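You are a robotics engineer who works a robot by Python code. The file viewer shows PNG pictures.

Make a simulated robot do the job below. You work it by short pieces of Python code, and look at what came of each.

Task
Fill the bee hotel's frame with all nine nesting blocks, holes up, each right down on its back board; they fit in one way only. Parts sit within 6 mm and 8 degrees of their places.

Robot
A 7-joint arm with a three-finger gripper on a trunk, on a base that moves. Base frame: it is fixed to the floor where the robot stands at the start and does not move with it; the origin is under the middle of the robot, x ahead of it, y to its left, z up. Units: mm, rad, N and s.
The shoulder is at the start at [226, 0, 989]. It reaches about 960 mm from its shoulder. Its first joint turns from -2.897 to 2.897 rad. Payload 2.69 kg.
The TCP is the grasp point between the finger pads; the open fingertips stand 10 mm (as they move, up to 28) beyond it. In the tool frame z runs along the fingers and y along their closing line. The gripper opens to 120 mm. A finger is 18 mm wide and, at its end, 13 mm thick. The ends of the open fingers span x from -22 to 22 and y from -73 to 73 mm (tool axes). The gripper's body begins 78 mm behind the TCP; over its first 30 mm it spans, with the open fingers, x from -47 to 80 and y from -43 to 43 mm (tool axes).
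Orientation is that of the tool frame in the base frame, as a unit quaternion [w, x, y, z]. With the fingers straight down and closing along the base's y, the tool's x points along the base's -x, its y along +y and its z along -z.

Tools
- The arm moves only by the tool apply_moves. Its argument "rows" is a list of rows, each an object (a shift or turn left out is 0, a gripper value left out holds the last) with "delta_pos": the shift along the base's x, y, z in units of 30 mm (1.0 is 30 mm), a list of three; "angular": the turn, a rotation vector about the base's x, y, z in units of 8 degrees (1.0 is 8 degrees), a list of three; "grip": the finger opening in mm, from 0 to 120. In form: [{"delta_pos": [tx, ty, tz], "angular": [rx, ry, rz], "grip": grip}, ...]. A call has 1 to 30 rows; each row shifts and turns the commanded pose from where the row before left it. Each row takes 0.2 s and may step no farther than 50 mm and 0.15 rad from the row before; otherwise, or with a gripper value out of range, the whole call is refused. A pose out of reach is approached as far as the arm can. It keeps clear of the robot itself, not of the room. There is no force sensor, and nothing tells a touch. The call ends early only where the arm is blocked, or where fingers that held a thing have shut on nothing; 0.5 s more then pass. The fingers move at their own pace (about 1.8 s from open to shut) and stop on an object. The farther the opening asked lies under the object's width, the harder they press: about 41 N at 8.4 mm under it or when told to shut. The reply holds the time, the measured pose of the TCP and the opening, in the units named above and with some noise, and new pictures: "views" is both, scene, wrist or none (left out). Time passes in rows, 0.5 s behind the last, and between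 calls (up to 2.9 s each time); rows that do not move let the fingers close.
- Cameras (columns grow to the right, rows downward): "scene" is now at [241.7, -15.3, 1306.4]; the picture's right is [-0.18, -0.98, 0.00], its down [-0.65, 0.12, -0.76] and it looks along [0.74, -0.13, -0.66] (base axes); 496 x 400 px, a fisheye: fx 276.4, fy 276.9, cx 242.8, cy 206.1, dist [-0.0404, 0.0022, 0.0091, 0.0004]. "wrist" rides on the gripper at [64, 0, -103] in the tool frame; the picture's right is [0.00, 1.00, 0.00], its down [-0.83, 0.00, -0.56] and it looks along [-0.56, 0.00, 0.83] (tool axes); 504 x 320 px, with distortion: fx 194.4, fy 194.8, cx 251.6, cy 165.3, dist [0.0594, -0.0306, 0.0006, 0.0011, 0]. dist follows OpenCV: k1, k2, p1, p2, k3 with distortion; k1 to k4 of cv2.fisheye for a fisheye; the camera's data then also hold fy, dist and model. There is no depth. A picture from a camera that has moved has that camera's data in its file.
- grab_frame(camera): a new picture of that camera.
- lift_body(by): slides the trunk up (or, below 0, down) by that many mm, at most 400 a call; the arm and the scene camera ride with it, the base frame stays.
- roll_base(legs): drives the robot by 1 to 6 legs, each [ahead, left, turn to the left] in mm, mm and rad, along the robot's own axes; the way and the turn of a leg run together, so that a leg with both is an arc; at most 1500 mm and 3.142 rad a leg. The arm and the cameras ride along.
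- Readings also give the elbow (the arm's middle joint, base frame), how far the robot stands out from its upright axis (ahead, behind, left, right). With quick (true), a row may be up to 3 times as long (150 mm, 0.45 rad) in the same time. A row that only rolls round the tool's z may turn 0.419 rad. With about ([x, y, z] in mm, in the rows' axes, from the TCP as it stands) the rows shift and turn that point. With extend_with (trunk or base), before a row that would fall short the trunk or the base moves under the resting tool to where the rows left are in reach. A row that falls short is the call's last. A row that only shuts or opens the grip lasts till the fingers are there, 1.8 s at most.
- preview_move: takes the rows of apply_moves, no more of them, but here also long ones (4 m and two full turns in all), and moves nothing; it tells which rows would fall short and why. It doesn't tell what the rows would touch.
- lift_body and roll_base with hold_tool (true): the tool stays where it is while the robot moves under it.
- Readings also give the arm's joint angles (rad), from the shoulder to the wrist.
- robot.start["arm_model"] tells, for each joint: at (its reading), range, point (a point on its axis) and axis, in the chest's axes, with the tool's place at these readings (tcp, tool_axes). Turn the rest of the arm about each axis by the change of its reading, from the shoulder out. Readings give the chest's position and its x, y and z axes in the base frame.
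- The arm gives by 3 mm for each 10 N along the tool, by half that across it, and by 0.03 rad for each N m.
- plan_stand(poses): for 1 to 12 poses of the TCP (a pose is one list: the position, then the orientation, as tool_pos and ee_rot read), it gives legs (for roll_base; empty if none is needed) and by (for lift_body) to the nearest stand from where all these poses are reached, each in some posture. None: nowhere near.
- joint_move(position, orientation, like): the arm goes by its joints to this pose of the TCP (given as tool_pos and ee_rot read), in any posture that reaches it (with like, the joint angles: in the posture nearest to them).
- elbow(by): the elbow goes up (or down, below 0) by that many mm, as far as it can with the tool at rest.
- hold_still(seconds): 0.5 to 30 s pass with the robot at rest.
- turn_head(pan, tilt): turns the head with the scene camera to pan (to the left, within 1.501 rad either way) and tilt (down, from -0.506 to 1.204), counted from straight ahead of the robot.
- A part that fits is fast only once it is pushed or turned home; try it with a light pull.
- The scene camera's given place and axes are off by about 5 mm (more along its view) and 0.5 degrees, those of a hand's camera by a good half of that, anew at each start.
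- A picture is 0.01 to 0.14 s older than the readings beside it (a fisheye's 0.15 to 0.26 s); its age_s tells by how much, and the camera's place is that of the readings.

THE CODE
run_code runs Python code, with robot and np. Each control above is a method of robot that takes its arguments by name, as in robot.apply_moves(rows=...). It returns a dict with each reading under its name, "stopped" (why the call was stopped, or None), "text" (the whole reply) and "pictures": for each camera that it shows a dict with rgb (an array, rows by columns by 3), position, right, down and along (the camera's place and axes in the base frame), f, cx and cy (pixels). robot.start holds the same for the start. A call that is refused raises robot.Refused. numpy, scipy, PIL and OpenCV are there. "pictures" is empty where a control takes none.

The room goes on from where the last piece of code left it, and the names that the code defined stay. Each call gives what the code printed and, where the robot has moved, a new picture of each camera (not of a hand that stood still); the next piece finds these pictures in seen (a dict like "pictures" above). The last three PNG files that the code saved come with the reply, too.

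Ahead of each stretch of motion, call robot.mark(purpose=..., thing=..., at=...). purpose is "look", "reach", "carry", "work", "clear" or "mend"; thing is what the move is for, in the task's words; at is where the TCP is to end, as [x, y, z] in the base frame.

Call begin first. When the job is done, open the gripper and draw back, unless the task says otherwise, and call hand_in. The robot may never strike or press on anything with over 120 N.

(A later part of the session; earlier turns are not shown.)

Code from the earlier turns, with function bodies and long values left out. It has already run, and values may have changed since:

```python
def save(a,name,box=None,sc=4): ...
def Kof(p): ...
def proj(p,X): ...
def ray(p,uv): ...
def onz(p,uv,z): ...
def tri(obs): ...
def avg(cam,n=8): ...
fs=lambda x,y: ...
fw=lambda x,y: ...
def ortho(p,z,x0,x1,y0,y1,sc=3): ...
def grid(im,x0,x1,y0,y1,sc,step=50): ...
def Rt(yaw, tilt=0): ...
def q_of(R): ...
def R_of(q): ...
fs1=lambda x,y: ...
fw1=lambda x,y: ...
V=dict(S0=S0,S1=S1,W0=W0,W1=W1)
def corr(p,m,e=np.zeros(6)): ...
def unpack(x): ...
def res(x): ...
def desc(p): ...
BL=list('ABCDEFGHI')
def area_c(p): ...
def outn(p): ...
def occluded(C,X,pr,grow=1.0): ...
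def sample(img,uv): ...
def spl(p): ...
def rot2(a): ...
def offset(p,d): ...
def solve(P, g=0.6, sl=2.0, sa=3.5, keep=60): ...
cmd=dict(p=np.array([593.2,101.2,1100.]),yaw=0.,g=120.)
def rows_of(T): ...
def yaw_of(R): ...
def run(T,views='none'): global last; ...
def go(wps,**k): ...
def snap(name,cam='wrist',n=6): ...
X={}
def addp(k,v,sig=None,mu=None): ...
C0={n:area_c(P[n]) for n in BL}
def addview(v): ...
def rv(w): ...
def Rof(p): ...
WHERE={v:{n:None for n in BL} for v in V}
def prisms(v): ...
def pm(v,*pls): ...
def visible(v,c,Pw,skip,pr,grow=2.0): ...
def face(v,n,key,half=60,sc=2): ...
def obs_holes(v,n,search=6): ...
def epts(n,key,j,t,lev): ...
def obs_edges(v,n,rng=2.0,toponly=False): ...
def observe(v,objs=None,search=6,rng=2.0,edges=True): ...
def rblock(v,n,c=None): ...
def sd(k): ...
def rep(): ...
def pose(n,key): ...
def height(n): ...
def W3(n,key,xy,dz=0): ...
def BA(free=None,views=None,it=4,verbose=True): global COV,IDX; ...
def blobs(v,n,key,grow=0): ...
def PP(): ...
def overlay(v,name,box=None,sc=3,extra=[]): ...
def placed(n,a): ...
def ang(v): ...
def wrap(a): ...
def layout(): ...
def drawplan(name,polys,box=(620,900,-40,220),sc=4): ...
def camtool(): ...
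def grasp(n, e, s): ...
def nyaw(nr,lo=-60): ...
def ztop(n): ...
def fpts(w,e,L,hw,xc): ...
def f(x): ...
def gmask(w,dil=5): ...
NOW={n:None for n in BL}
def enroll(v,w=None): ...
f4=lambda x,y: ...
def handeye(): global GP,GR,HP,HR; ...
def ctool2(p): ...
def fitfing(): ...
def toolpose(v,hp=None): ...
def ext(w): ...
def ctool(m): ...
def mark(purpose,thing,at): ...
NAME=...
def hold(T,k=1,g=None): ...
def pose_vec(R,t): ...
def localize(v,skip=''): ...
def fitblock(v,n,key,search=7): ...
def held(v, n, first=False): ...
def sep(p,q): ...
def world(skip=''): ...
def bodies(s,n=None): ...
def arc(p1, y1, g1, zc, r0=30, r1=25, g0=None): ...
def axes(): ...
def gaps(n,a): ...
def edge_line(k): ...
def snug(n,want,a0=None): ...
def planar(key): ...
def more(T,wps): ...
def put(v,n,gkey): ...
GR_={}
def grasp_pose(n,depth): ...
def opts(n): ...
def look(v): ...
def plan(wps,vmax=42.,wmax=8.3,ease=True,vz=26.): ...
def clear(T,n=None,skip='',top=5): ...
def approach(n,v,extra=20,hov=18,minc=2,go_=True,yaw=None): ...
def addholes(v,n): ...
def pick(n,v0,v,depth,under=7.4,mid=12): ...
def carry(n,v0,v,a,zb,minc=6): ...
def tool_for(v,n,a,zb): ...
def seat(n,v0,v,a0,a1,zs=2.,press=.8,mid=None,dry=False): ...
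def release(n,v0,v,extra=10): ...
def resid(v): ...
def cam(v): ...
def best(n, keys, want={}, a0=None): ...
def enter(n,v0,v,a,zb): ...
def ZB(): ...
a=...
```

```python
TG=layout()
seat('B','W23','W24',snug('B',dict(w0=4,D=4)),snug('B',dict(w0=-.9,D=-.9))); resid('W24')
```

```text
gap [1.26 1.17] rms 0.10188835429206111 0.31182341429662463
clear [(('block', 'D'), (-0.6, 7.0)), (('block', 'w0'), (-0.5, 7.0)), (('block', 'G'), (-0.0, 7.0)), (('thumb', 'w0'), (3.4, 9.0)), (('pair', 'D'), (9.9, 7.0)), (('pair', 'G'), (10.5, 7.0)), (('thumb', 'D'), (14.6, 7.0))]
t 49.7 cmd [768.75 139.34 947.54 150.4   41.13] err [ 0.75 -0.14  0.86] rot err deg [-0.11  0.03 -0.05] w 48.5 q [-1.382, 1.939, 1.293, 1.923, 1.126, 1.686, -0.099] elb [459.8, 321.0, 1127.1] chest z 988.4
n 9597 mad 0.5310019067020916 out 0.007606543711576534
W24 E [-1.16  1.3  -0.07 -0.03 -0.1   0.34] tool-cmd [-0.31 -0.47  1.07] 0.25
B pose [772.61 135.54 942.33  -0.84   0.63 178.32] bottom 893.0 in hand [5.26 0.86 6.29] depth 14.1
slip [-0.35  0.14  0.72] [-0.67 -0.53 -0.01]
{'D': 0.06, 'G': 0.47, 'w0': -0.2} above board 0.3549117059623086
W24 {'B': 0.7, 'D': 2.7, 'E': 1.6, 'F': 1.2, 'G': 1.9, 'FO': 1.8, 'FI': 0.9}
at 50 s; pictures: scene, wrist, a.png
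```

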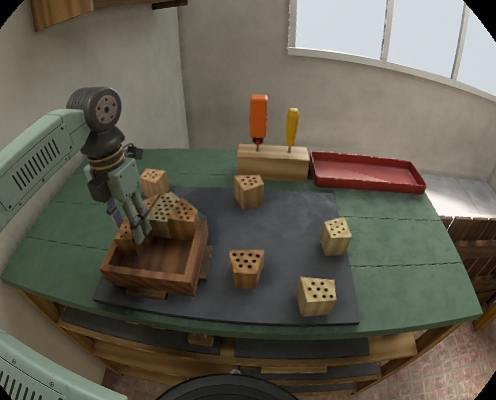

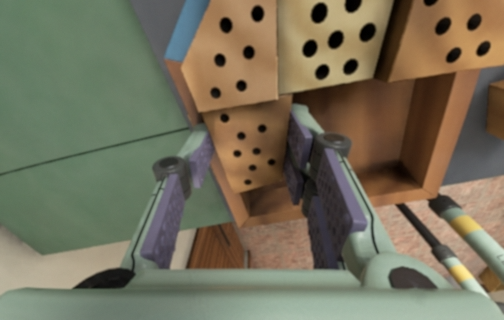

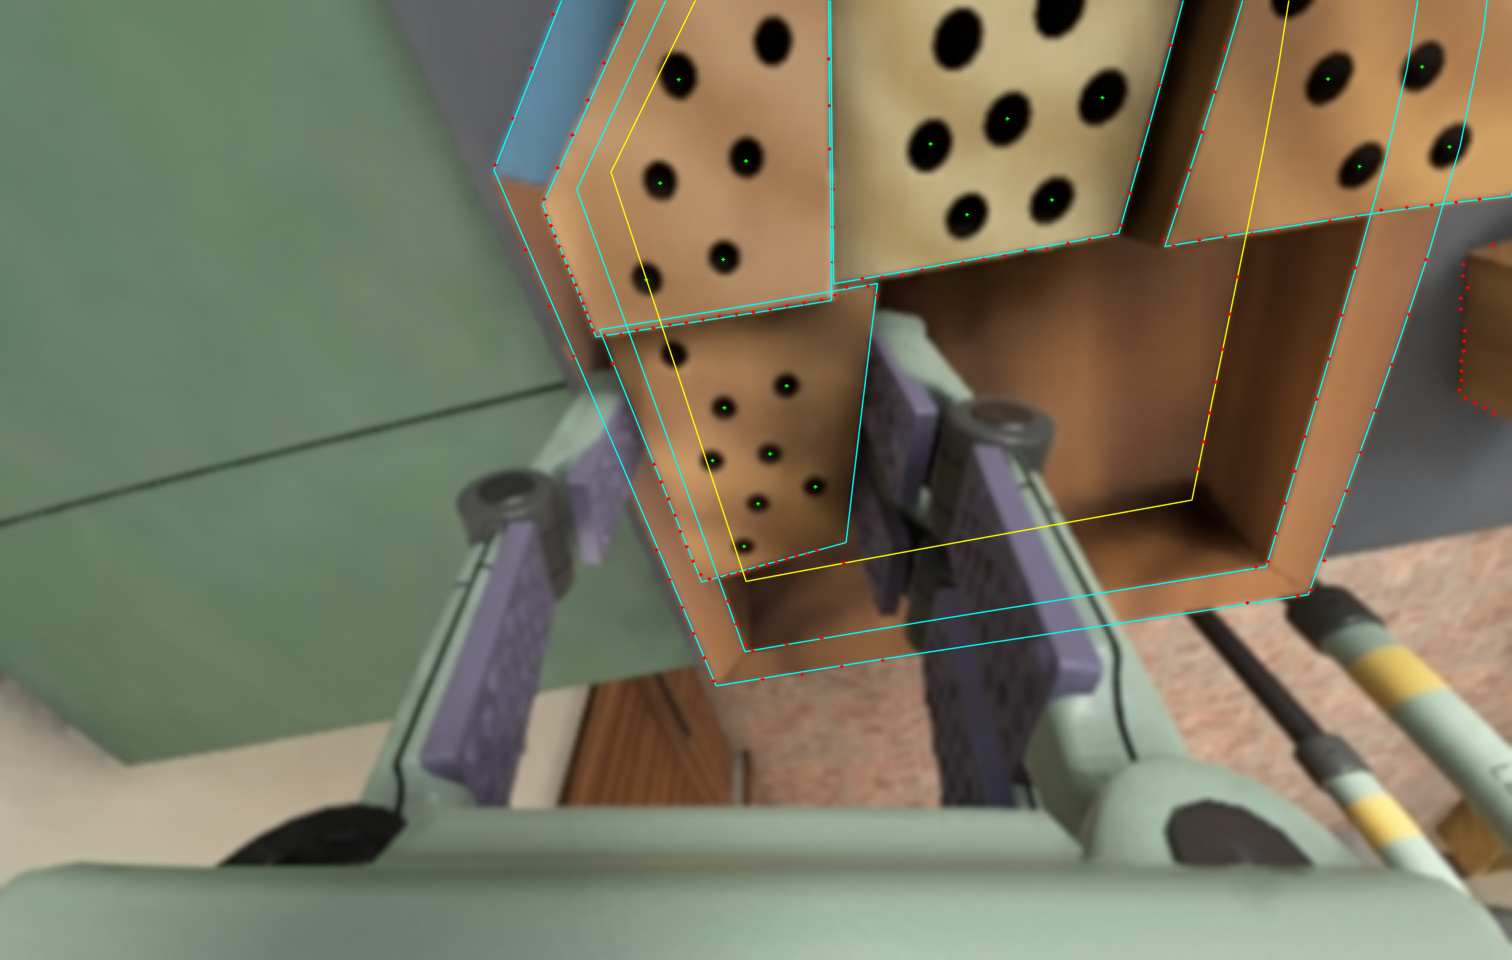

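```python
FC=np.r_[X['sFI'].mean(0),0]
def pose(n,key):
    if n in('FO','FI'):
        if key is None: return np.eye(3),np.array([0,0,X['z'][1]])
        a=X[key]; R=rv([0,0,a[2]]); return R,FC-R@FC+[a[0],a[1],X['z'][1]]
    if key is None: return np.eye(3),np.array([C0[n][0],C0[n][1],X['z'][0]+X['d'+n][0]])
    a=X[key]; return rv([a[3],a[4],0])@rv([0,0,a[5]]),a[:3]
def prisms(v):
    out={}
    for n in BL:
        if WHERE[v][n]=='x': continue
        w=W3(n,WHERE[v][n],X['s'+n]); zt=w[:,2].mean(); out[n]=(w[:,:2],zt-height(n),zt)
    FO,FI=[W3(n,WHERE[v].get(n),X['s'+n])[:,:2] for n in('FO','FI')]
    for j in range(5):
        k=(j+1)%5; out['w%d'%j]=(np.array([FO[j],FO[k],FI[k],FI[j]]),X['z'][2],X['z'][1])
    return out
def world(skip=''):
    WHERE['now']=dict(NOW,**{n:'x' for n in skip}); o=prisms('now')
    o['holder']=(np.array([[989,-115],[1057,-134],[1008,-316],[940,-296.]]),870,938)
    for k,c in(('orange',(1010,-174)),('yellow',(985,-255))): o[k]=(np.array(c)+np.array([[1,1],[1,-1],[-1,-1],[-1,1.]])*22,870,1100)
    return o
def obs_edges(v,n,rng=2.0,toponly=False):
    key=WHERE[v].get(n); c=cam(v); pr=prisms(v); s=X['s'+n]; w=W3(n,key,s); nn=outn(w[:,:2])
    if n=='FI': nn=-nn
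    m=len(s); facing=((c['position'][:2]-w[:,:2])*nn).sum(1); img=spl(V[v]); out=[]
    for j in range(m):
        for lev in((0,) if toponly else (0,1,2)):
            if lev==1 and facing[j]<15: continue
            if lev==2 and (len(n)==2 or not(facing[j]*facing[j-1]<0 and max(facing[j],facing[j-1])>25)): continue
            e=proj(c,epts(n,key,np.array([j,j]),np.array([0,1.]),np.array([lev,lev]))); L=min(np.linalg.norm(e[1]-e[0]),150)
            if L<8: continue
            k=int(np.clip((L-6)/3,2,14 if len(n)==1 or lev else 24)); t=np.linspace(3/L,1-3/L,k); J=np.full(k,j); Lv=np.full(k,lev)
            Pw=epts(n,key,J,t,Lv); uv=proj(c,Pw); d=proj(c,epts(n,key,J,t+.01,Lv))-uv; d/=np.linalg.norm(d,axis=1)[:,None]; nr=np.c_[d[:,1],-d[:,0]]
            ok=visible(v,c,Pw,[n] if len(n)==1 else (['w%d'%i for i in range(5)] if lev==0 else ['w%d'%j]),pr)
            if lev==0 and facing[j]>0:
                wd=abs(((proj(c,epts(n,key,J,t,Lv+1))-uv)*nr).sum(1)); ok&=(wd>3.0)|(wd<.3)
            if not ok.any(): continue
            o=np.arange(-rng-.5,rng+.51,.125); pf=sample(img,np.clip(uv[:,None]+nr[:,None]*o[None,:,None],-5,600))
            g=pf[:,8:]-pf[:,:-8]; gm=np.linalg.norm(g,axis=2); oo=o[4:-4]
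            if key is not None and lev==0 and len(n)==1:
                inn=np.sign(((proj(c,Pw-np.r_[nn[j],0])-uv)*nr).sum(1)); gm=gm*(g.sum(2)*inn[:,None]>0)
            i=gm.argmax(1); mx=gm.max(1)
            ok&=(i>0)&(i<len(oo)-1)&(mx>9)
            for a in np.where(ok)[0]:
                y0,y1,y2=gm[a,i[a]-1:i[a]+2]; off=oo[i[a]]+.125*.5*(y0-y2)/(y0-2*y1+y2-1e-9)
                sg=np.sign(g[a,i[a]].sum())
                out.append([j,t[a],lev,*(uv[a]+nr[a]*off),*(nr[a]*sg),min(1,mx[a]/25)*(.5 if lev==1 else 1)])
    return np.array(out) if len(out) else None
_layout=layout
def layout():
    T=_layout(); R,t=pose('FI',NOW.get('FI')); th=np.arctan2(R[1,0],R[0,0])
    return {n:np.r_[R[:2,:2]@a[:2]+t[:2],a[2]+th] for n,a in T.items()}
def rekey(tag):
    for n in BL:
        k=NOW[n]
        if k and k[0]=='p':
            b=X[k].copy(); b[3:5]=0; addp('p'+n+tag,b,[.5,.5,.1,.001,.001,.006]); NOW[n]='p'+n+tag
    addp('f'+tag,X[NOW['FI']] if NOW.get('FI') else np.zeros(3),[.4,.4,.003]); NOW['FO']=NOW['FI']='f'+tag
def status():
    print('frame',X[NOW['FI']]*[1,1,57.3])
    for n in BL:
        k=NOW[n]
        if k and k[0]=='p':
            d=planar(k)-TG[n]; print(n,'off',d[:2],round(np.degrees(wrap(d[2])),2),'above',round(X[k][2]-height(n)-ZB(),2),{a:b for a,b in gaps(n,planar(k)).items() if b<6})
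def seat(n,v0,v,a0,a1,zs=2.,press=.8,mid=None,dry=False):
    g=cmd['g']; f=lambda a,zz:(*tool_for(v0,n,a,ZB()+zz),g)
    p0,y0,_=f(a0,zs+2); T=plan([(np.r_[p0[:2],max(cmd['p'][2]-4,p0[2])],y0,g),(p0,y0,g)],vmax=15)
    T=more(T,[f(a0*.4+a1*.6 if mid is None else mid,zs+.3),f(a1,zs),f(a1,zs-.5),f(a1,-press)]); clear(T,n,top=7)
    if dry: return
    mark('carry',NAME[n],T[-1,:3]); run(T); snap(v); rekey(v); held(v,n); print(gaps(n,planar('g'+v)),'above board',X['g'+v][2]-height(n)-ZB()); overlay(v,'a.png')
rekey('W24'); WHERE['W24']=dict(NOW); BA(it=3); observe('W24',None,3,1.5); BA(it=3); handeye(); resid('W24')
release('B','W24','W25'); resid('W25'); TG=layout(); status()
opts('A')
```

```text
n 9597 mad 0.5239961797080696 out 0.005522559133062415
n 9630 mad 0.5237958084238803 out 0.0053997923156801665
W24 {'B': 0.7, 'D': 0.8, 'E': 1.6, 'F': 0.9, 'G': 1.1, 'FO': 0.7, 'FI': 0.5}
t 50.4 cmd [769.02 139.19 948.76 150.4   58.5 ] err [ 0.08  1.91 -1.66] rot err deg [-0.11  0.03 -0.05] w 58.4 q [-1.382, 1.939, 1.295, 1.922, 1.127, 1.686, -0.098] elb [459.8, 321.0, 1127.1] chest z 988.3
n 9887 mad 0.5250873852021538 out 0.005866289066450895
tool [769.59 139.62 947.86] tool-cmd [ 0.58  0.44 -0.9 ]
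B pose [772.81 135.39 942.16  -0.09   0.11 178.03] bottom 892.8 {'D': 0.55, 'G': 0.2, 'w0': 0.4}
W25 {'B': 1.1, 'D': 1.1, 'E': 1.3, 'F': 0.9, 'G': 1.0, 'FO': 0.9, 'FI': 0.4}
gap [1.26 1.16] rms 0.10250885830625178 0.3209800456064493
frame [0.22 0.1  0.04]
B off [ 2.71 -0.17] 0.14 above -0.04 {'D': 0.55, 'G': 0.2, 'w0': 0.4}
D off [ 1.58 -0.95] -0.17 above -0.28 {'B': 0.55, 'G': 0.87, 'w0': 1.58, 'w1': 0.16}
E off [-0.13 -1.51] -0.17 above -0.29 {'G': 2.49, 'w2': -0.04, 'w3': -0.44}
G off [ 1.24 -0.57] 0.01 above -0.34 {'B': 0.2, 'D': 0.87, 'E': 2.49, 'w1': 0.24, 'w2': 0.02}
A edge 0 L 59 s 21 w 46.5 thumb 8.8 com 10.7 yaw 244 -> 165
A edge 0 L 59 s 29 w 48.3 thumb 8.8 com 2.7 yaw 244 -> 165
A edge 0 L 59 s 38 w 50.2 thumb 8.8 com -6.3 yaw 244 -> 165
A edge 1 L 53 s 18 w 57.8 thumb -8.9 com 5.3 yaw 154 -> 75
A edge 1 L 53 s 26 w 57.0 thumb -8.9 com -2.7 yaw 154 -> 75
A edge 1 L 53 s 34 w 56.1 thumb -8.8 com -10.7 yaw 154 -> 75
A edge 2 L 56 s 19 w 51.6 thumb -7.8 com 13.7 yaw 52 -> -28
A edge 2 L 56 s 28 w 49.9 thumb -9.0 com 4.7 yaw 52 -> -28
A edge 2 L 56 s 36 w 48.2 thumb -8.9 com -3.3 yaw 52 -> -28
A edge 3 L 41 s 14 w 57.2 thumb 8.8 com 0.8 yaw -20 -> 261
A edge 3 L 41 s 21 w 57.9 thumb 9.0 com -6.2 yaw -20 -> 261
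A edge 3 L 41 s 27 w 58.5 thumb 8.0 com -12.2 yaw -20 -> 261
at 50 s; pictures: scene, wrist
```

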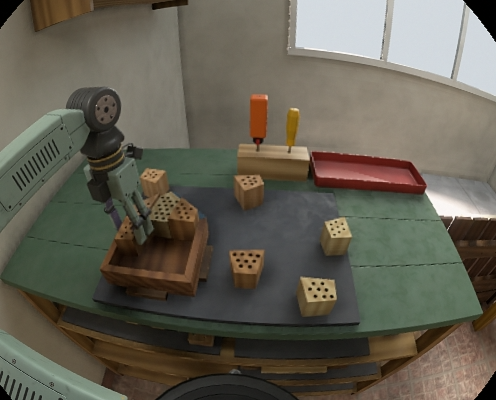

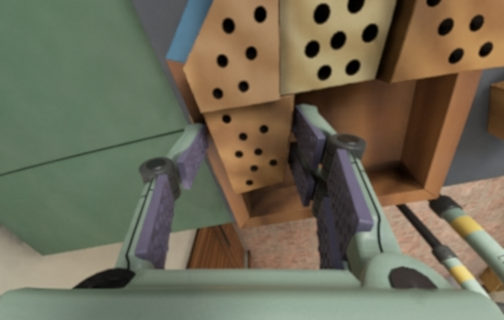

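```python
def ZB(): return X['z'][2]+13.8
GR_['A']=(1,25)
approach('A','W26')
if 'W26' in V and pick('A','W26','W27',20):
    TG=layout(); a=snug('A',dict(w3=5,w4=5)); print(np.degrees(a[2]),gaps('A',a)); carry('A','W27','W28',a,X['z'][1]+9,minc=5)
```

```text
9 [951.27 108.79 973.52] 153.90008301724248 57.07828310177148 every row is in reach
clear [(('pair', 'B'), (4.7, 1.6)), (('thumb', 'B'), (5.0, 0.0)), (('thumb', 'w0'), (5.5, 0.0)), (('pair', 'G'), (10.5, 2.0)), (('pair', 'D'), (11.9, 2.6))]
t 52.5 cmd [951.27 108.79 973.52 153.9   77.08] err [ 1.03  0.51 -1.22] rot err deg [-0.06  0.25 -0.03] w 77.2 q [-0.824, 1.962, 1.513, 1.19, 1.223, 1.765, 0.047] elb [618.2, 219.7, 1125.9] chest z 988.4
n 10125 mad 0.5308165314476839 out 0.006024691358024691
W26 E [0.43 0.88 0.12 0.05 0.12 0.05] tool-cmd [ 0.67  0.61 -1.66]
A 57.42273031166519 [58.74 52.7  55.57 41.24] [ 83.73  90.1   77.74 108.43] 2634.6137272892697
clear [(('thumb', 'A'), (5.1, 3.0)), (('pair', 'A'), (6.8, 3.0)), (('pair', 'w2'), (27.0, 0.6)), (('pair', 'w1'), (28.1, 0.6)), (('pair', 'G'), (42.4, 0.0))]
t 54.6 cmd [950.26 108.12 937.34 153.94  49.58] err [ 0.24  0.08 -0.54] rot err deg [ 0.05  0.22 -0.07] w 57.4 q [-0.846, 1.918, 1.536, 1.26, 1.248, 1.709, 0.016] elb [616.0, 229.6, 1111.9] chest z 988.3
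n 10235 mad 0.5321707826722308 out 0.005764533463605276
W27 E [-1.14 -0.38 -0.08  0.04  0.03  0.08] tool-cmd [ 0.6  -0.11 -1.12] -0.07
A pose [960.35 109.18 936.05   0.21  -0.27  -0.26] bottom 878.7 in hand [ 8.01 -5.23  0.15] depth 19.4
width 56.97531720987463 57.4
gap [1.28 1.18] rms 0.10343027872393033 0.3234360957942827
-79.14262352277997 {'w3': 5.0, 'w4': 5.0}
16 [693.51  56.53 991.19] 75.05991640032074 every row is in reach
clear [(('block', 'w3'), (9.8, 15.0)), (('block', 'w4'), (9.8, 15.0)), (('block', 'E'), (15.2, 13.4)), (('block', 'D'), (18.3, 6.0)), (('block', 'B'), (24.5, 7.6))]
t 58.1 cmd [693.51  56.53 991.19  75.06  49.58] err [ 0.79 -0.13 -0.69] rot err deg [-0.07  0.09 -0.33] w 57.4 q [-1.33, 1.869, 1.023, 2.131, 1.005, 1.84, 0.874] elb [473.9, 324.0, 1112.1] chest z 988.8
n 10528 mad 0.5341092258579809 out 0.005794072948328267
W28 E [-0.45 -0.7  -1.08  0.14 -0.08 -0.02] tool-cmd [ 1.24  0.93 -0.78] -0.35
A pose [697.85  48.4  989.99  -0.47   0.04 -79.4 ] bottom 932.6 in hand [ 7.92 -5.37  0.4 ] depth 19.4
slip [-0.09 -0.14  0.25] [-0.1   0.15 -0.04]
{'w3': 6.11, 'w4': 5.3}
at 58 s; pictures: scene, wrist, b.png, a.png
```

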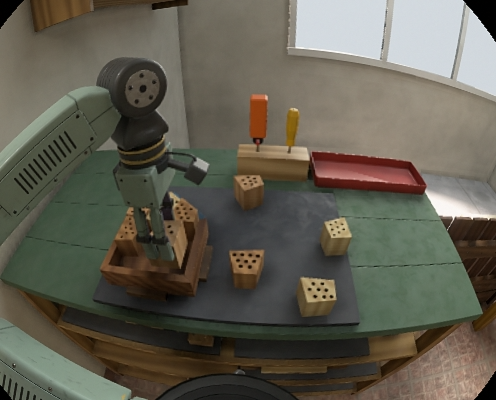

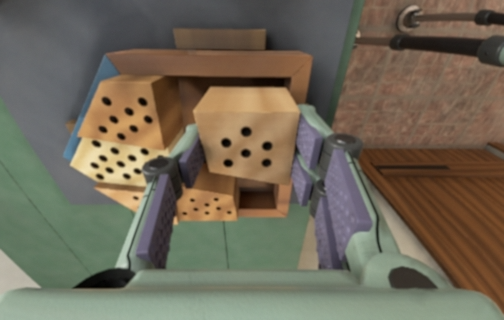

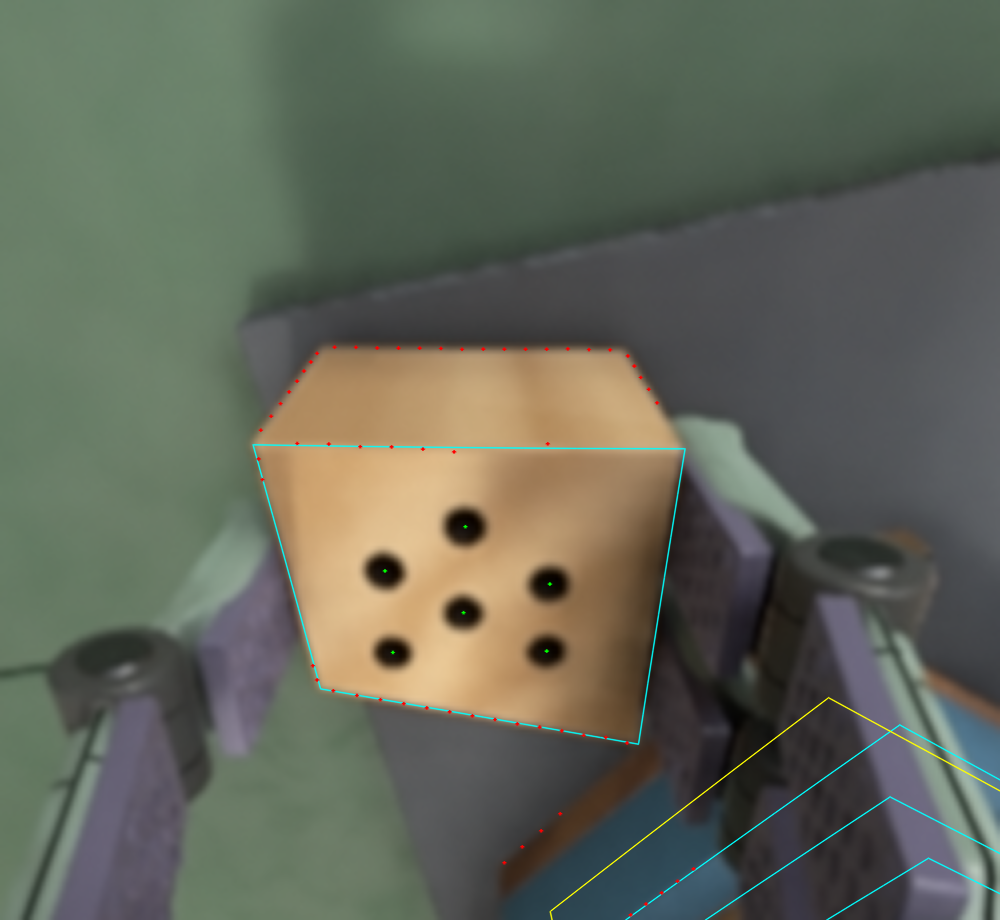

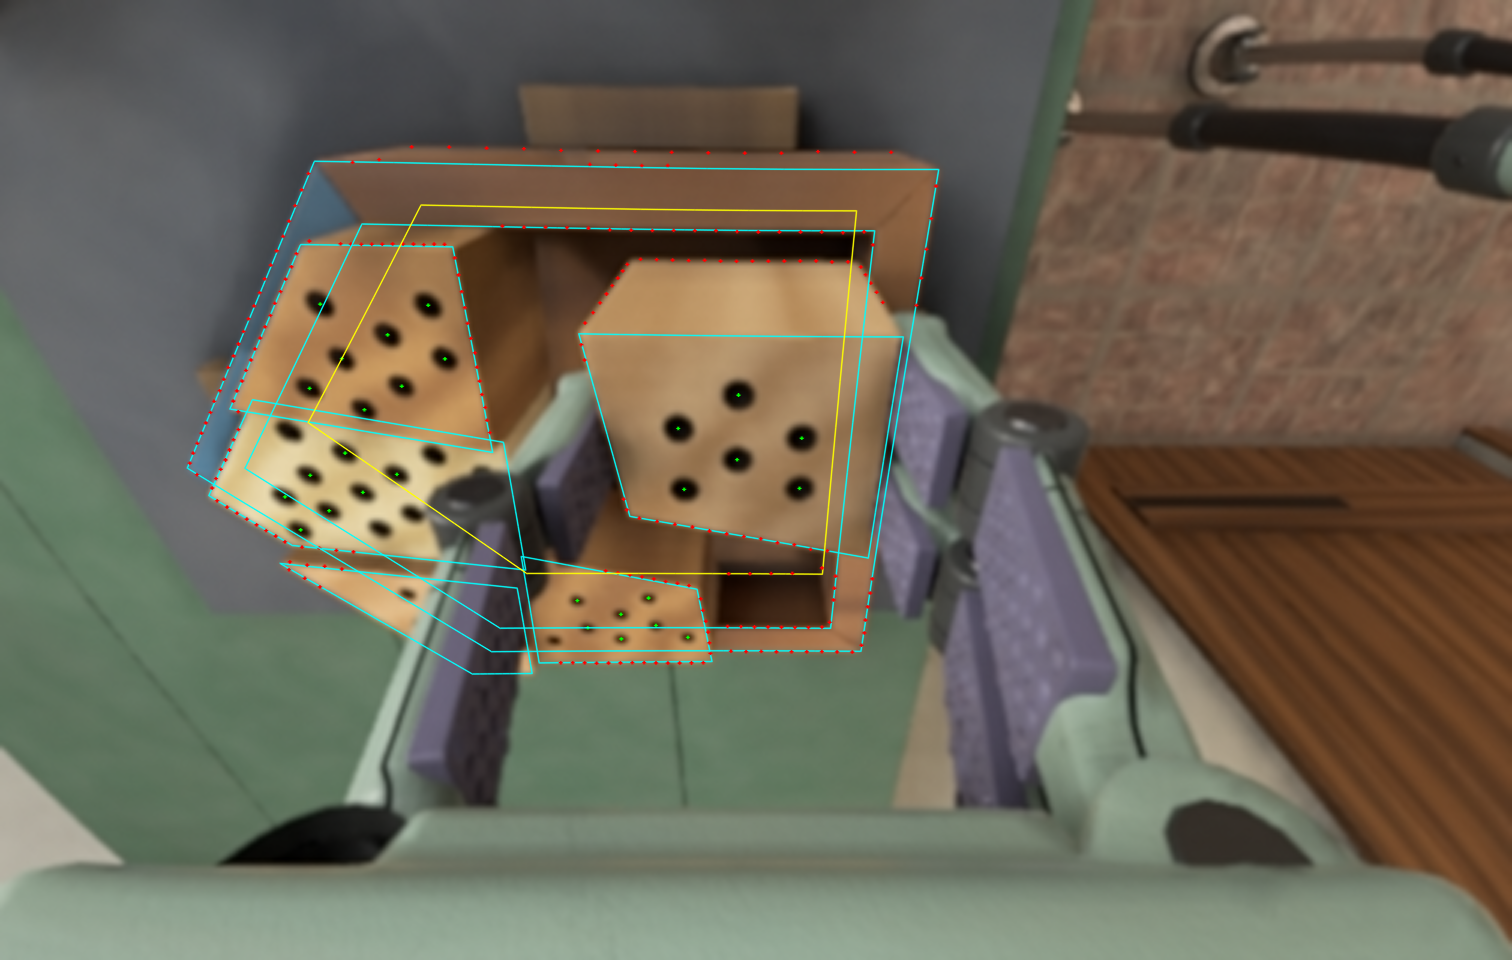

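```python
TG=layout()
seat('A','W28','W29',snug('A',dict(w3=4.5,w4=4.5)),snug('A',dict(w3=-.4,w4=-.3))); resid('W29')
```

```text
gap [1.28 1.17] rms 0.10045560750146865 0.32785386914501513
clear [(('block', 'w3'), (-1.8, 6.0)), (('block', 'w4'), (-1.4, 6.0)), (('pair', 'w3'), (6.6, 8.0)), (('pair', 'w4'), (6.6, 8.0)), (('thumb', 'w3'), (14.3, 6.0)), (('thumb', 'E'), (25.4, 0.0)), (('thumb', 'G'), (29.8, 1.0))]
t 60.1 cmd [686.27  51.66 949.98  75.28  49.58] err [ 0.63  1.74 -0.28] rot err deg [ 0.14 -0.18 -0.56] w 57.4 q [-1.346, 1.82, 1.08, 2.229, 1.068, 1.784, 0.838] elb [474.3, 331.7, 1093.3] chest z 988.8
n 10786 mad 0.5336709585697642 out 0.006026330428333024
W29 E [-1.59 -0.02  0.79 -0.05 -0.04  0.02] tool-cmd [1.35 1.4  0.65] -0.53
A pose [690.82  43.98 950.22  -0.86  -0.29 -79.4 ] bottom 892.9 in hand [ 7.92 -5.47  0.41] depth 19.4
slip [ 0.   -0.1   0.01] [0.15 0.42 0.05]
{'w3': 0.11, 'w4': -0.36} above board 0.6586096946663247
W29 {'A': 0.7, 'B': 1.1, 'D': 0.6, 'E': 0.9, 'G': 0.5, 'FO': 0.8, 'FI': 0.7}
at 60 s; pictures: scene, wrist, a.png
```

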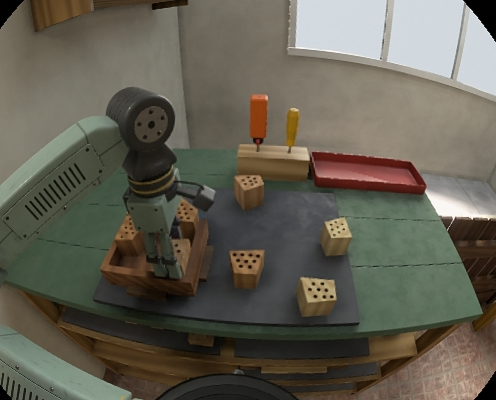

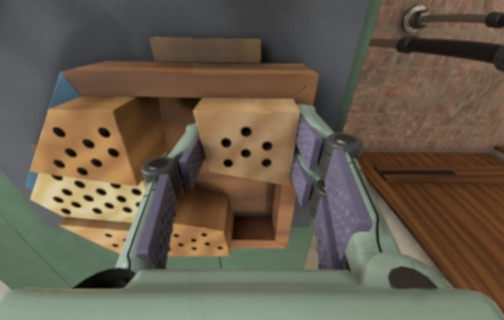

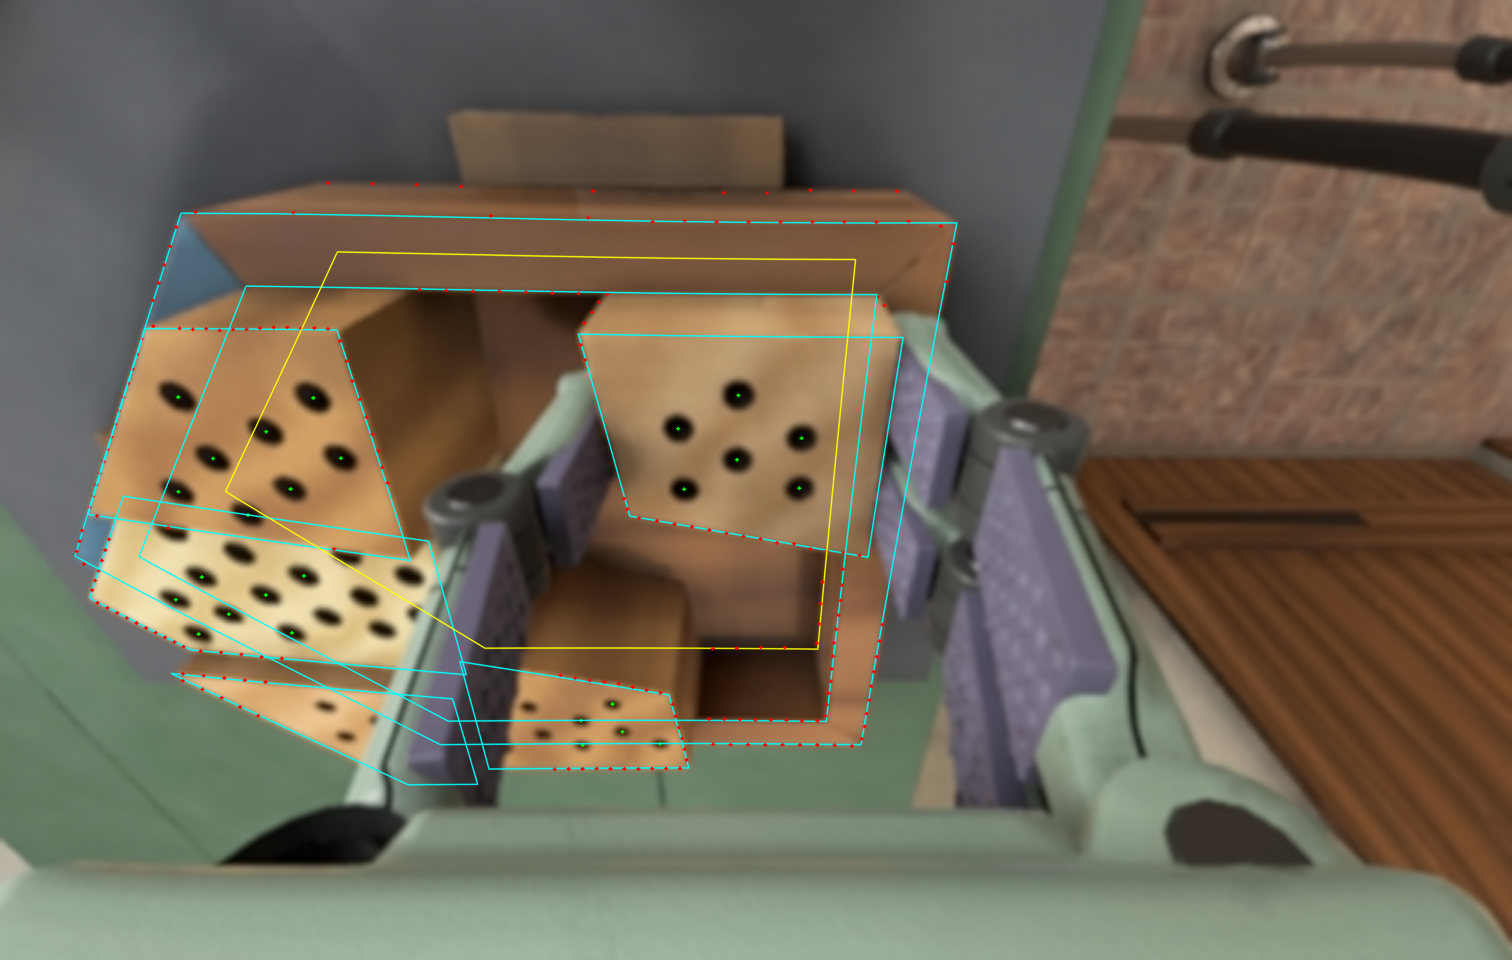

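```python
release('A','W29','W30'); TG=layout(); status(); opts('H')
GR_['H']=(2,20.5)
approach('H','W31')
if 'W31' in V and pick('H','W31','W32',17.5):
    TG=layout(); a=best('H',['B','w4'],{'w0':12}); print(np.degrees(a[2]),gaps('H',a)); carry('H','W32','W33',a,X[NOW['B']][2]+8,minc=5)
```

```text
t 60.9 cmd [687.32  52.68 951.13  75.28  67.4 ] err [ 0.18  1.62 -0.13] rot err deg [ 0.07 -0.09 -0.07] w 67.2 q [-1.349, 1.82, 1.082, 2.229, 1.068, 1.782, 0.833] elb [472.8, 326.9, 1094.8] chest z 988.8
n 11050 mad 0.5391333061027282 out 0.006063348416289593
tool [687.63  53.77 950.16] tool-cmd [ 0.31  1.08 -0.98]
A pose [691.01  44.38 949.36  -0.14  -0.03 -79.24] bottom 892.0 {'w3': 0.61, 'w4': -0.29}
gap [1.27 1.14] rms 0.0968522634974996 0.32290261472421455
frame [0.6  0.08 0.02]
A off [-1.44 -0.08] -0.09 above -0.21 {'w3': 0.61, 'w4': -0.29}
B off [ 2.5 -0.3] -0.19 above 0.52 {'D': 1.05, 'G': 0.68, 'w0': 0.71}
D off [ 1.78 -1.26] -0.2 above 0.27 {'B': 1.05, 'G': -0.14, 'w0': 1.81, 'w1': 0.06}
E off [ 0.07 -0.76] 0.15 above 0.44 {'G': 2.53, 'w2': 0.51, 'w3': 0.21}
G off [1.74 0.06] 0.08 above 0.28 {'B': 0.68, 'D': -0.14, 'E': 2.53, 'w1': -0.55, 'w2': 0.23}
H edge 0 L 49 s 17 w 52.8 thumb 9.0 com 2.9 yaw 276 -> 181
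H edge 0 L 49 s 25 w 55.1 thumb 8.4 com -5.1 yaw 276 -> 181
H edge 0 L 49 s 32 w 55.1 thumb 1.4 com -12.1 yaw 276 -> 181
H edge 1 L 57 s 20 w 47.3 thumb -6.4 com 11.3 yaw 170 -> 75
H edge 1 L 57 s 29 w 46.6 thumb -8.9 com 2.3 yaw 170 -> 75
H edge 1 L 57 s 37 w 45.7 thumb -8.9 com -5.7 yaw 170 -> 75
H edge 2 L 43 s 15 w 55.7 thumb -8.9 com 6.9 yaw 79 -> -16
H edge 2 L 43 s 21 w 53.9 thumb -9.0 com 0.9 yaw 79 -> -16
H edge 2 L 43 s 28 w 51.7 thumb -8.9 com -6.1 yaw 79 -> -16
H edge 3 L 43 s 15 w 45.5 thumb 8.7 com 8.0 yaw -4 -> 261
H edge 3 L 43 s 22 w 46.2 thumb 8.9 com 1.0 yaw -4 -> 261
H edge 3 L 43 s 28 w 46.9 thumb 8.9 com -5.0 yaw -4 -> 261
12 [ 699.24 -265.03  969.86] 78.61692696353066 54.03671825762414 every row is in reach
clear [(('thumb', 'A'), (4.7, 0.0)), (('pair', 'A'), (4.7, 2.0)), (('pair', 'w3'), (8.9, 0.0)), (('pair', 'w4'), (8.9, 0.0)), (('thumb', 'w3'), (15.7, 0.0))]
t 63.6 cmd [ 699.24 -265.03  969.86   78.62   74.04] err [ 0.76  0.93 -0.96] rot err deg [-0.16  0.02 -0.22] w 73.3 q [-0.374, 1.943, 1.248, 1.895, 1.11, 1.735, 0.15] elb [687.2, 91.0, 1126.4] chest z 988.7
n 11225 mad 0.5438497596784659 out 0.0060579064587973274
W31 E [ 0.57 -0.44 -0.59  0.12 -0.04  0.01] tool-cmd [-0.05  0.02 -0.39]
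H 53.425627066409675 [49.2  56.96 42.96 43.2 ] [100.16  74.06  89.38  96.41] 2269.437610309021
clear [(('thumb', 'H'), (5.8, 3.0)), (('pair', 'H'), (5.9, 3.0)), (('pair', 'I'), (68.9, 0.0))]
t 65.7 cmd [ 699.28 -264.91  934.91   79.17   46.31] err [-0.58  1.51 -0.21] rot err deg [-0.16  0.02 -0.29] w 53.1 q [-0.384, 1.904, 1.3, 1.953, 1.159, 1.681, 0.126] elb [691.6, 95.6, 1115.0] chest z 988.7
n 11357 mad 0.5436367231260724 out 0.0059874966980716735
W32 E [-0.1   0.33  0.54  0.01 -0.07 -0.01] tool-cmd [-0.41  0.83 -0.73] -0.32
H pose [ 698.17 -263.96  931.82    0.07   -0.11   -0.95] bottom 878.4 in hand [0.01 0.71 2.35] depth 17.9
width 53.71465298972743 53.1
gap [1.26 1.13] rms 0.08384812264282267 0.3268967214854993
-95.00851346946129 {'B': 3.05, 'w0': 12.03, 'w4': 3.05}
17 [ 707.74  137.76 1006.64] -14.88854465605823 every row is in reach
clear [(('block', 'B'), (8.8, 16.0)), (('block', 'A'), (13.5, 15.6)), (('block', 'E'), (17.1, 11.8)), (('block', 'w0'), (27.3, 16.0)), (('block', 'w4'), (27.3, 16.0))]
t 69.4 cmd [ 707.74  137.76 1006.64  -14.89   46.31] err [-0.34  2.44  0.36] rot err deg [ 0.21 -0.14 -0.29] w 53.1 q [-1.456, 1.854, 1.031, 2.005, 1.066, 1.908, 2.691] elb [436.2, 336.1, 1105.9] chest z 988.7
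n 11780 mad 0.5493446955737745 out 0.006791171477079796
W33 E [-0.87 -0.28  0.5  -0.06 -0.1   0.05] tool-cmd [ 0.25  1.55 -0.75] -0.28
H pose [ 708.51  139.84 1003.47    0.17   -0.12  -94.83] bottom 950.1 in hand [-0.36  0.63  2.42] depth 17.9
slip [-0.37 -0.09  0.07] [ 0.06  0.37 -0.14]
{'B': 2.4, 'w0': 11.39, 'w4': 3.6}
at 69 s; pictures: scene, wrist, b.png, a.png
```

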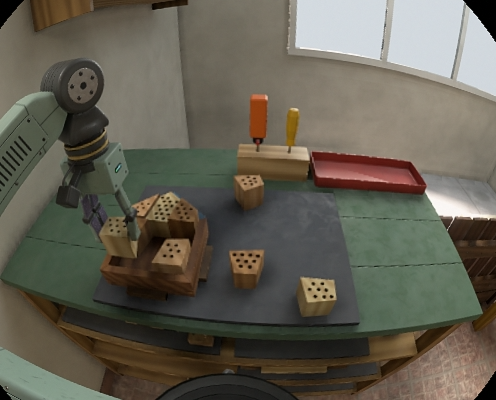

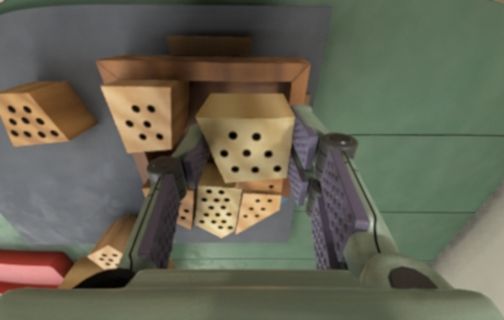

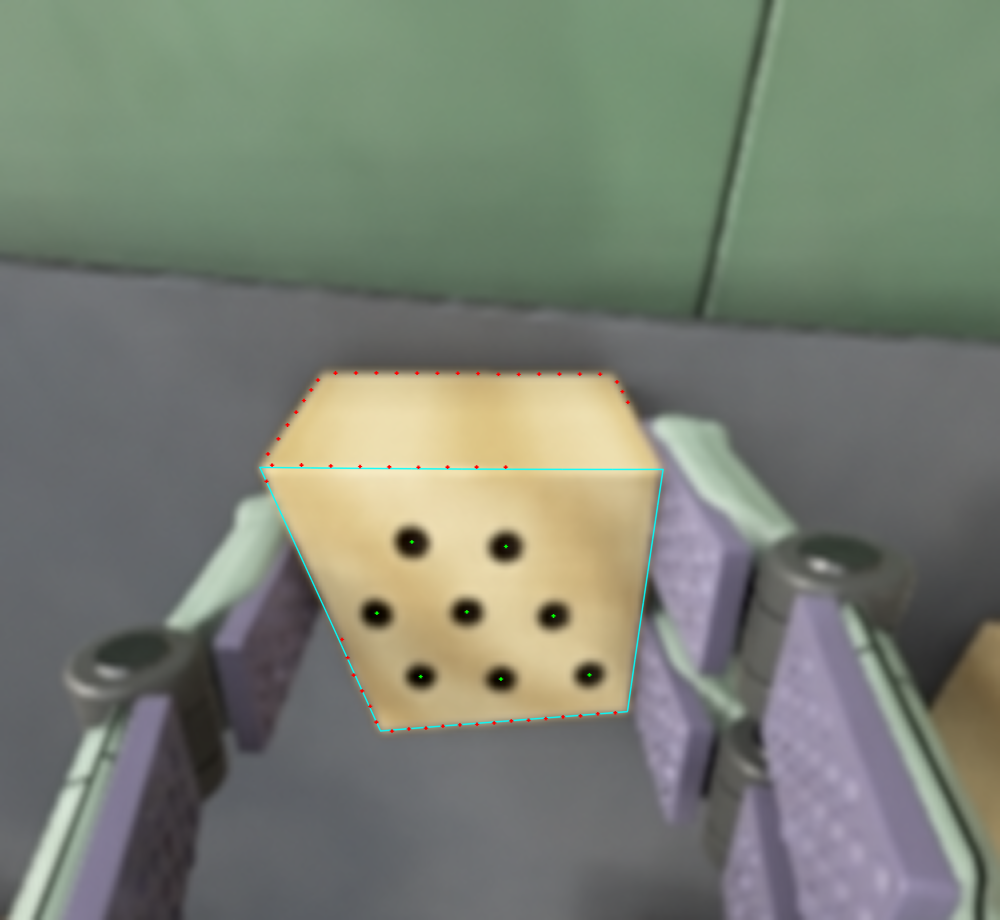

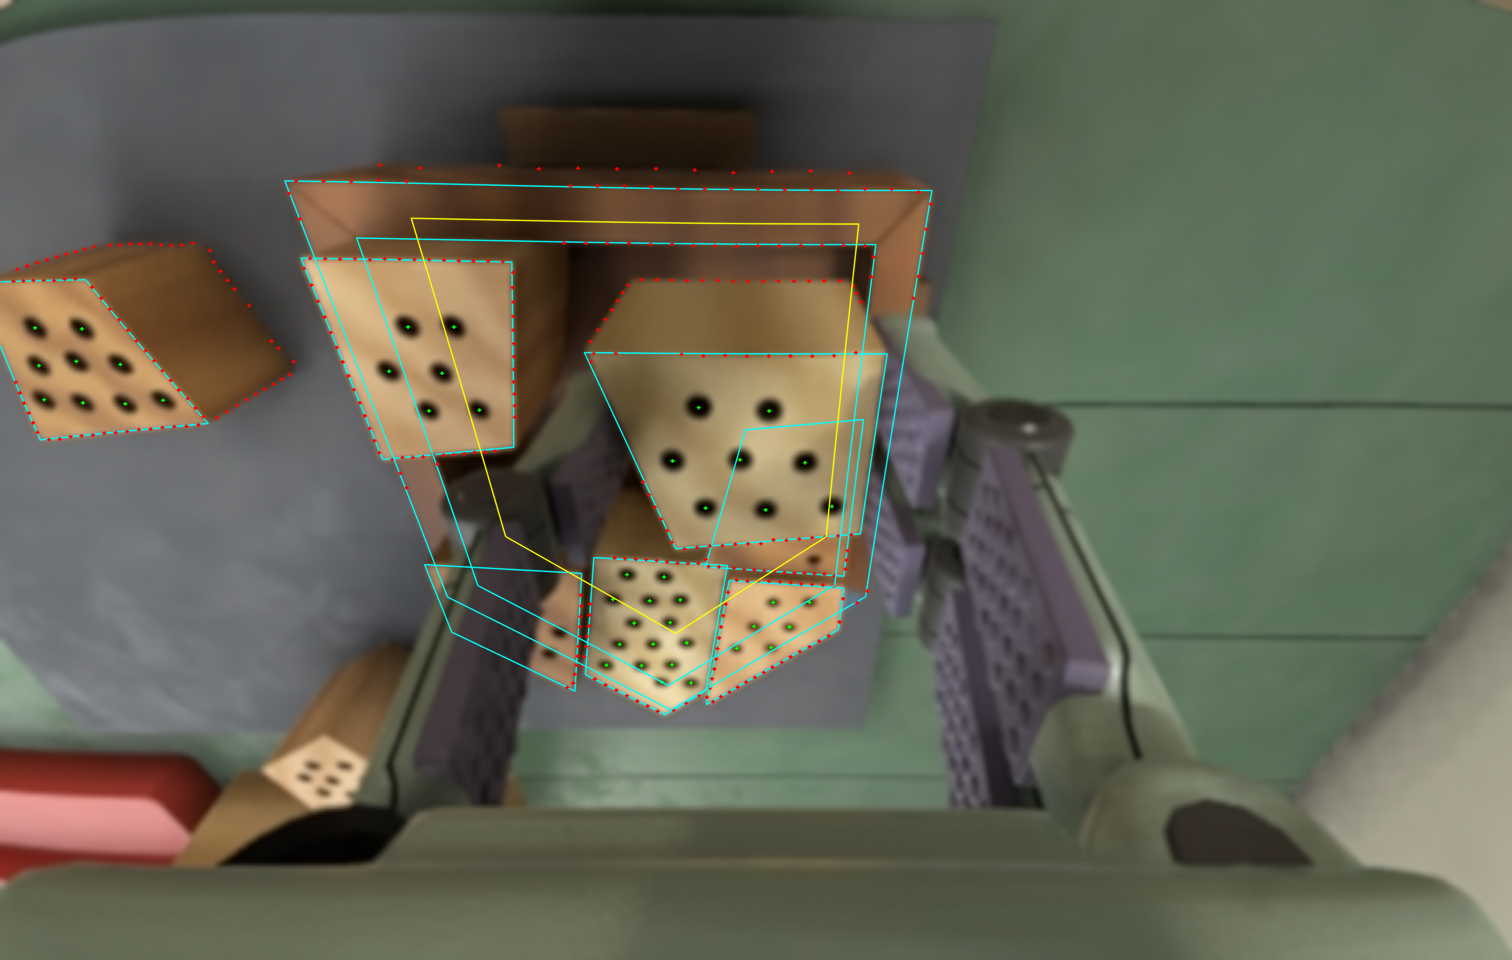

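```python
TG=layout(); status()
a0=snug('H',dict(w0=9,w4=2.5)); a1=snug('H',dict(w0=-1.2,w4=-.5)); print(gaps('H',a0),gaps('H',a1))
p,y=tool_for('W33','H',a0,ZB()+4); d=sep(bodies(np.r_[p,y,cmd['g']],'H')['pair'][0],world('H')['B'][0]); print('pair to B',d)
if d>1.2:
    seat('H','W33','W34',a0,a1); resid('W34')
```

```text
gap [1.24 1.14] rms 0.0867901236200242 0.3317797819071371
frame [ 0.71  0.09 -0.05]
A off [-1.42 -0.43] -0.01 above 0.23 {'w3': 0.34, 'w4': -0.13}
B off [ 2.39 -0.24] -0.15 above 0.45 {'D': 0.78, 'G': 0.33, 'H': 2.4, 'w0': 0.65}
D off [ 1.61 -0.75] -0.17 above 0.13 {'B': 0.78, 'G': 0.6, 'w0': 1.39, 'w1': -0.04}
E off [ 0.14 -0.79] 0.19 above 0.4 {'G': 2.1, 'w2': 0.47, 'w3': 0.18}
G off [ 1.26 -0.19] 0.16 above 0.52 {'B': 0.33, 'D': 0.6, 'E': 2.1, 'w1': -0.05, 'w2': 0.27}
{'B': 3.29, 'w0': 9.0, 'w4': 2.5} {'B': 5.2, 'w0': -1.2, 'w4': -0.5}
pair to B 3.164380040406286
clear [(('block', 'w4'), (-0.5, 7.0)), (('block', 'w0'), (0.5, 7.0)), (('block', 'B'), (3.0, 1.6)), (('pair', 'B'), (3.2, 3.6)), (('pair', 'w0'), (4.2, 9.0)), (('pair', 'w4'), (4.2, 9.0)), (('thumb', 'w4'), (11.3, 7.0))]
t 71.5 cmd [707.08 150.98 948.03 -14.98  46.31] err [0.32 1.22 0.67] rot err deg [-0.01 -0.11 -0.2 ] w 53.1 q [-1.524, 1.82, 1.155, 2.094, 1.138, 1.785, 2.737] elb [410.3, 342.0, 1091.5] chest z 988.9
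n 12060 mad 0.5565804370173663 out 0.0065505804311774465
W34 E [-0.52 -0.28 -0.81 -0.05 -0.02 -0.  ] tool-cmd [0.63 0.17 0.25] -0.31
H pose [708.17 151.62 945.93  -0.54  -0.03 -95.21] bottom 892.5 in hand [-0.31  0.58  2.35] depth 18.0
slip [ 0.05 -0.05 -0.08] [ 0.34 -0.09  0.26]
{'B': 4.78, 'w0': 0.0, 'w4': -0.02} above board 0.3301656250431506
W34 {'A': 1.0, 'B': 1.0, 'D': 1.2, 'F': 0.7, 'G': 0.7, 'H': 1.1, 'FO': 0.5, 'FI': 0.7}
at 72 s; pictures: scene, wrist, a.png
```

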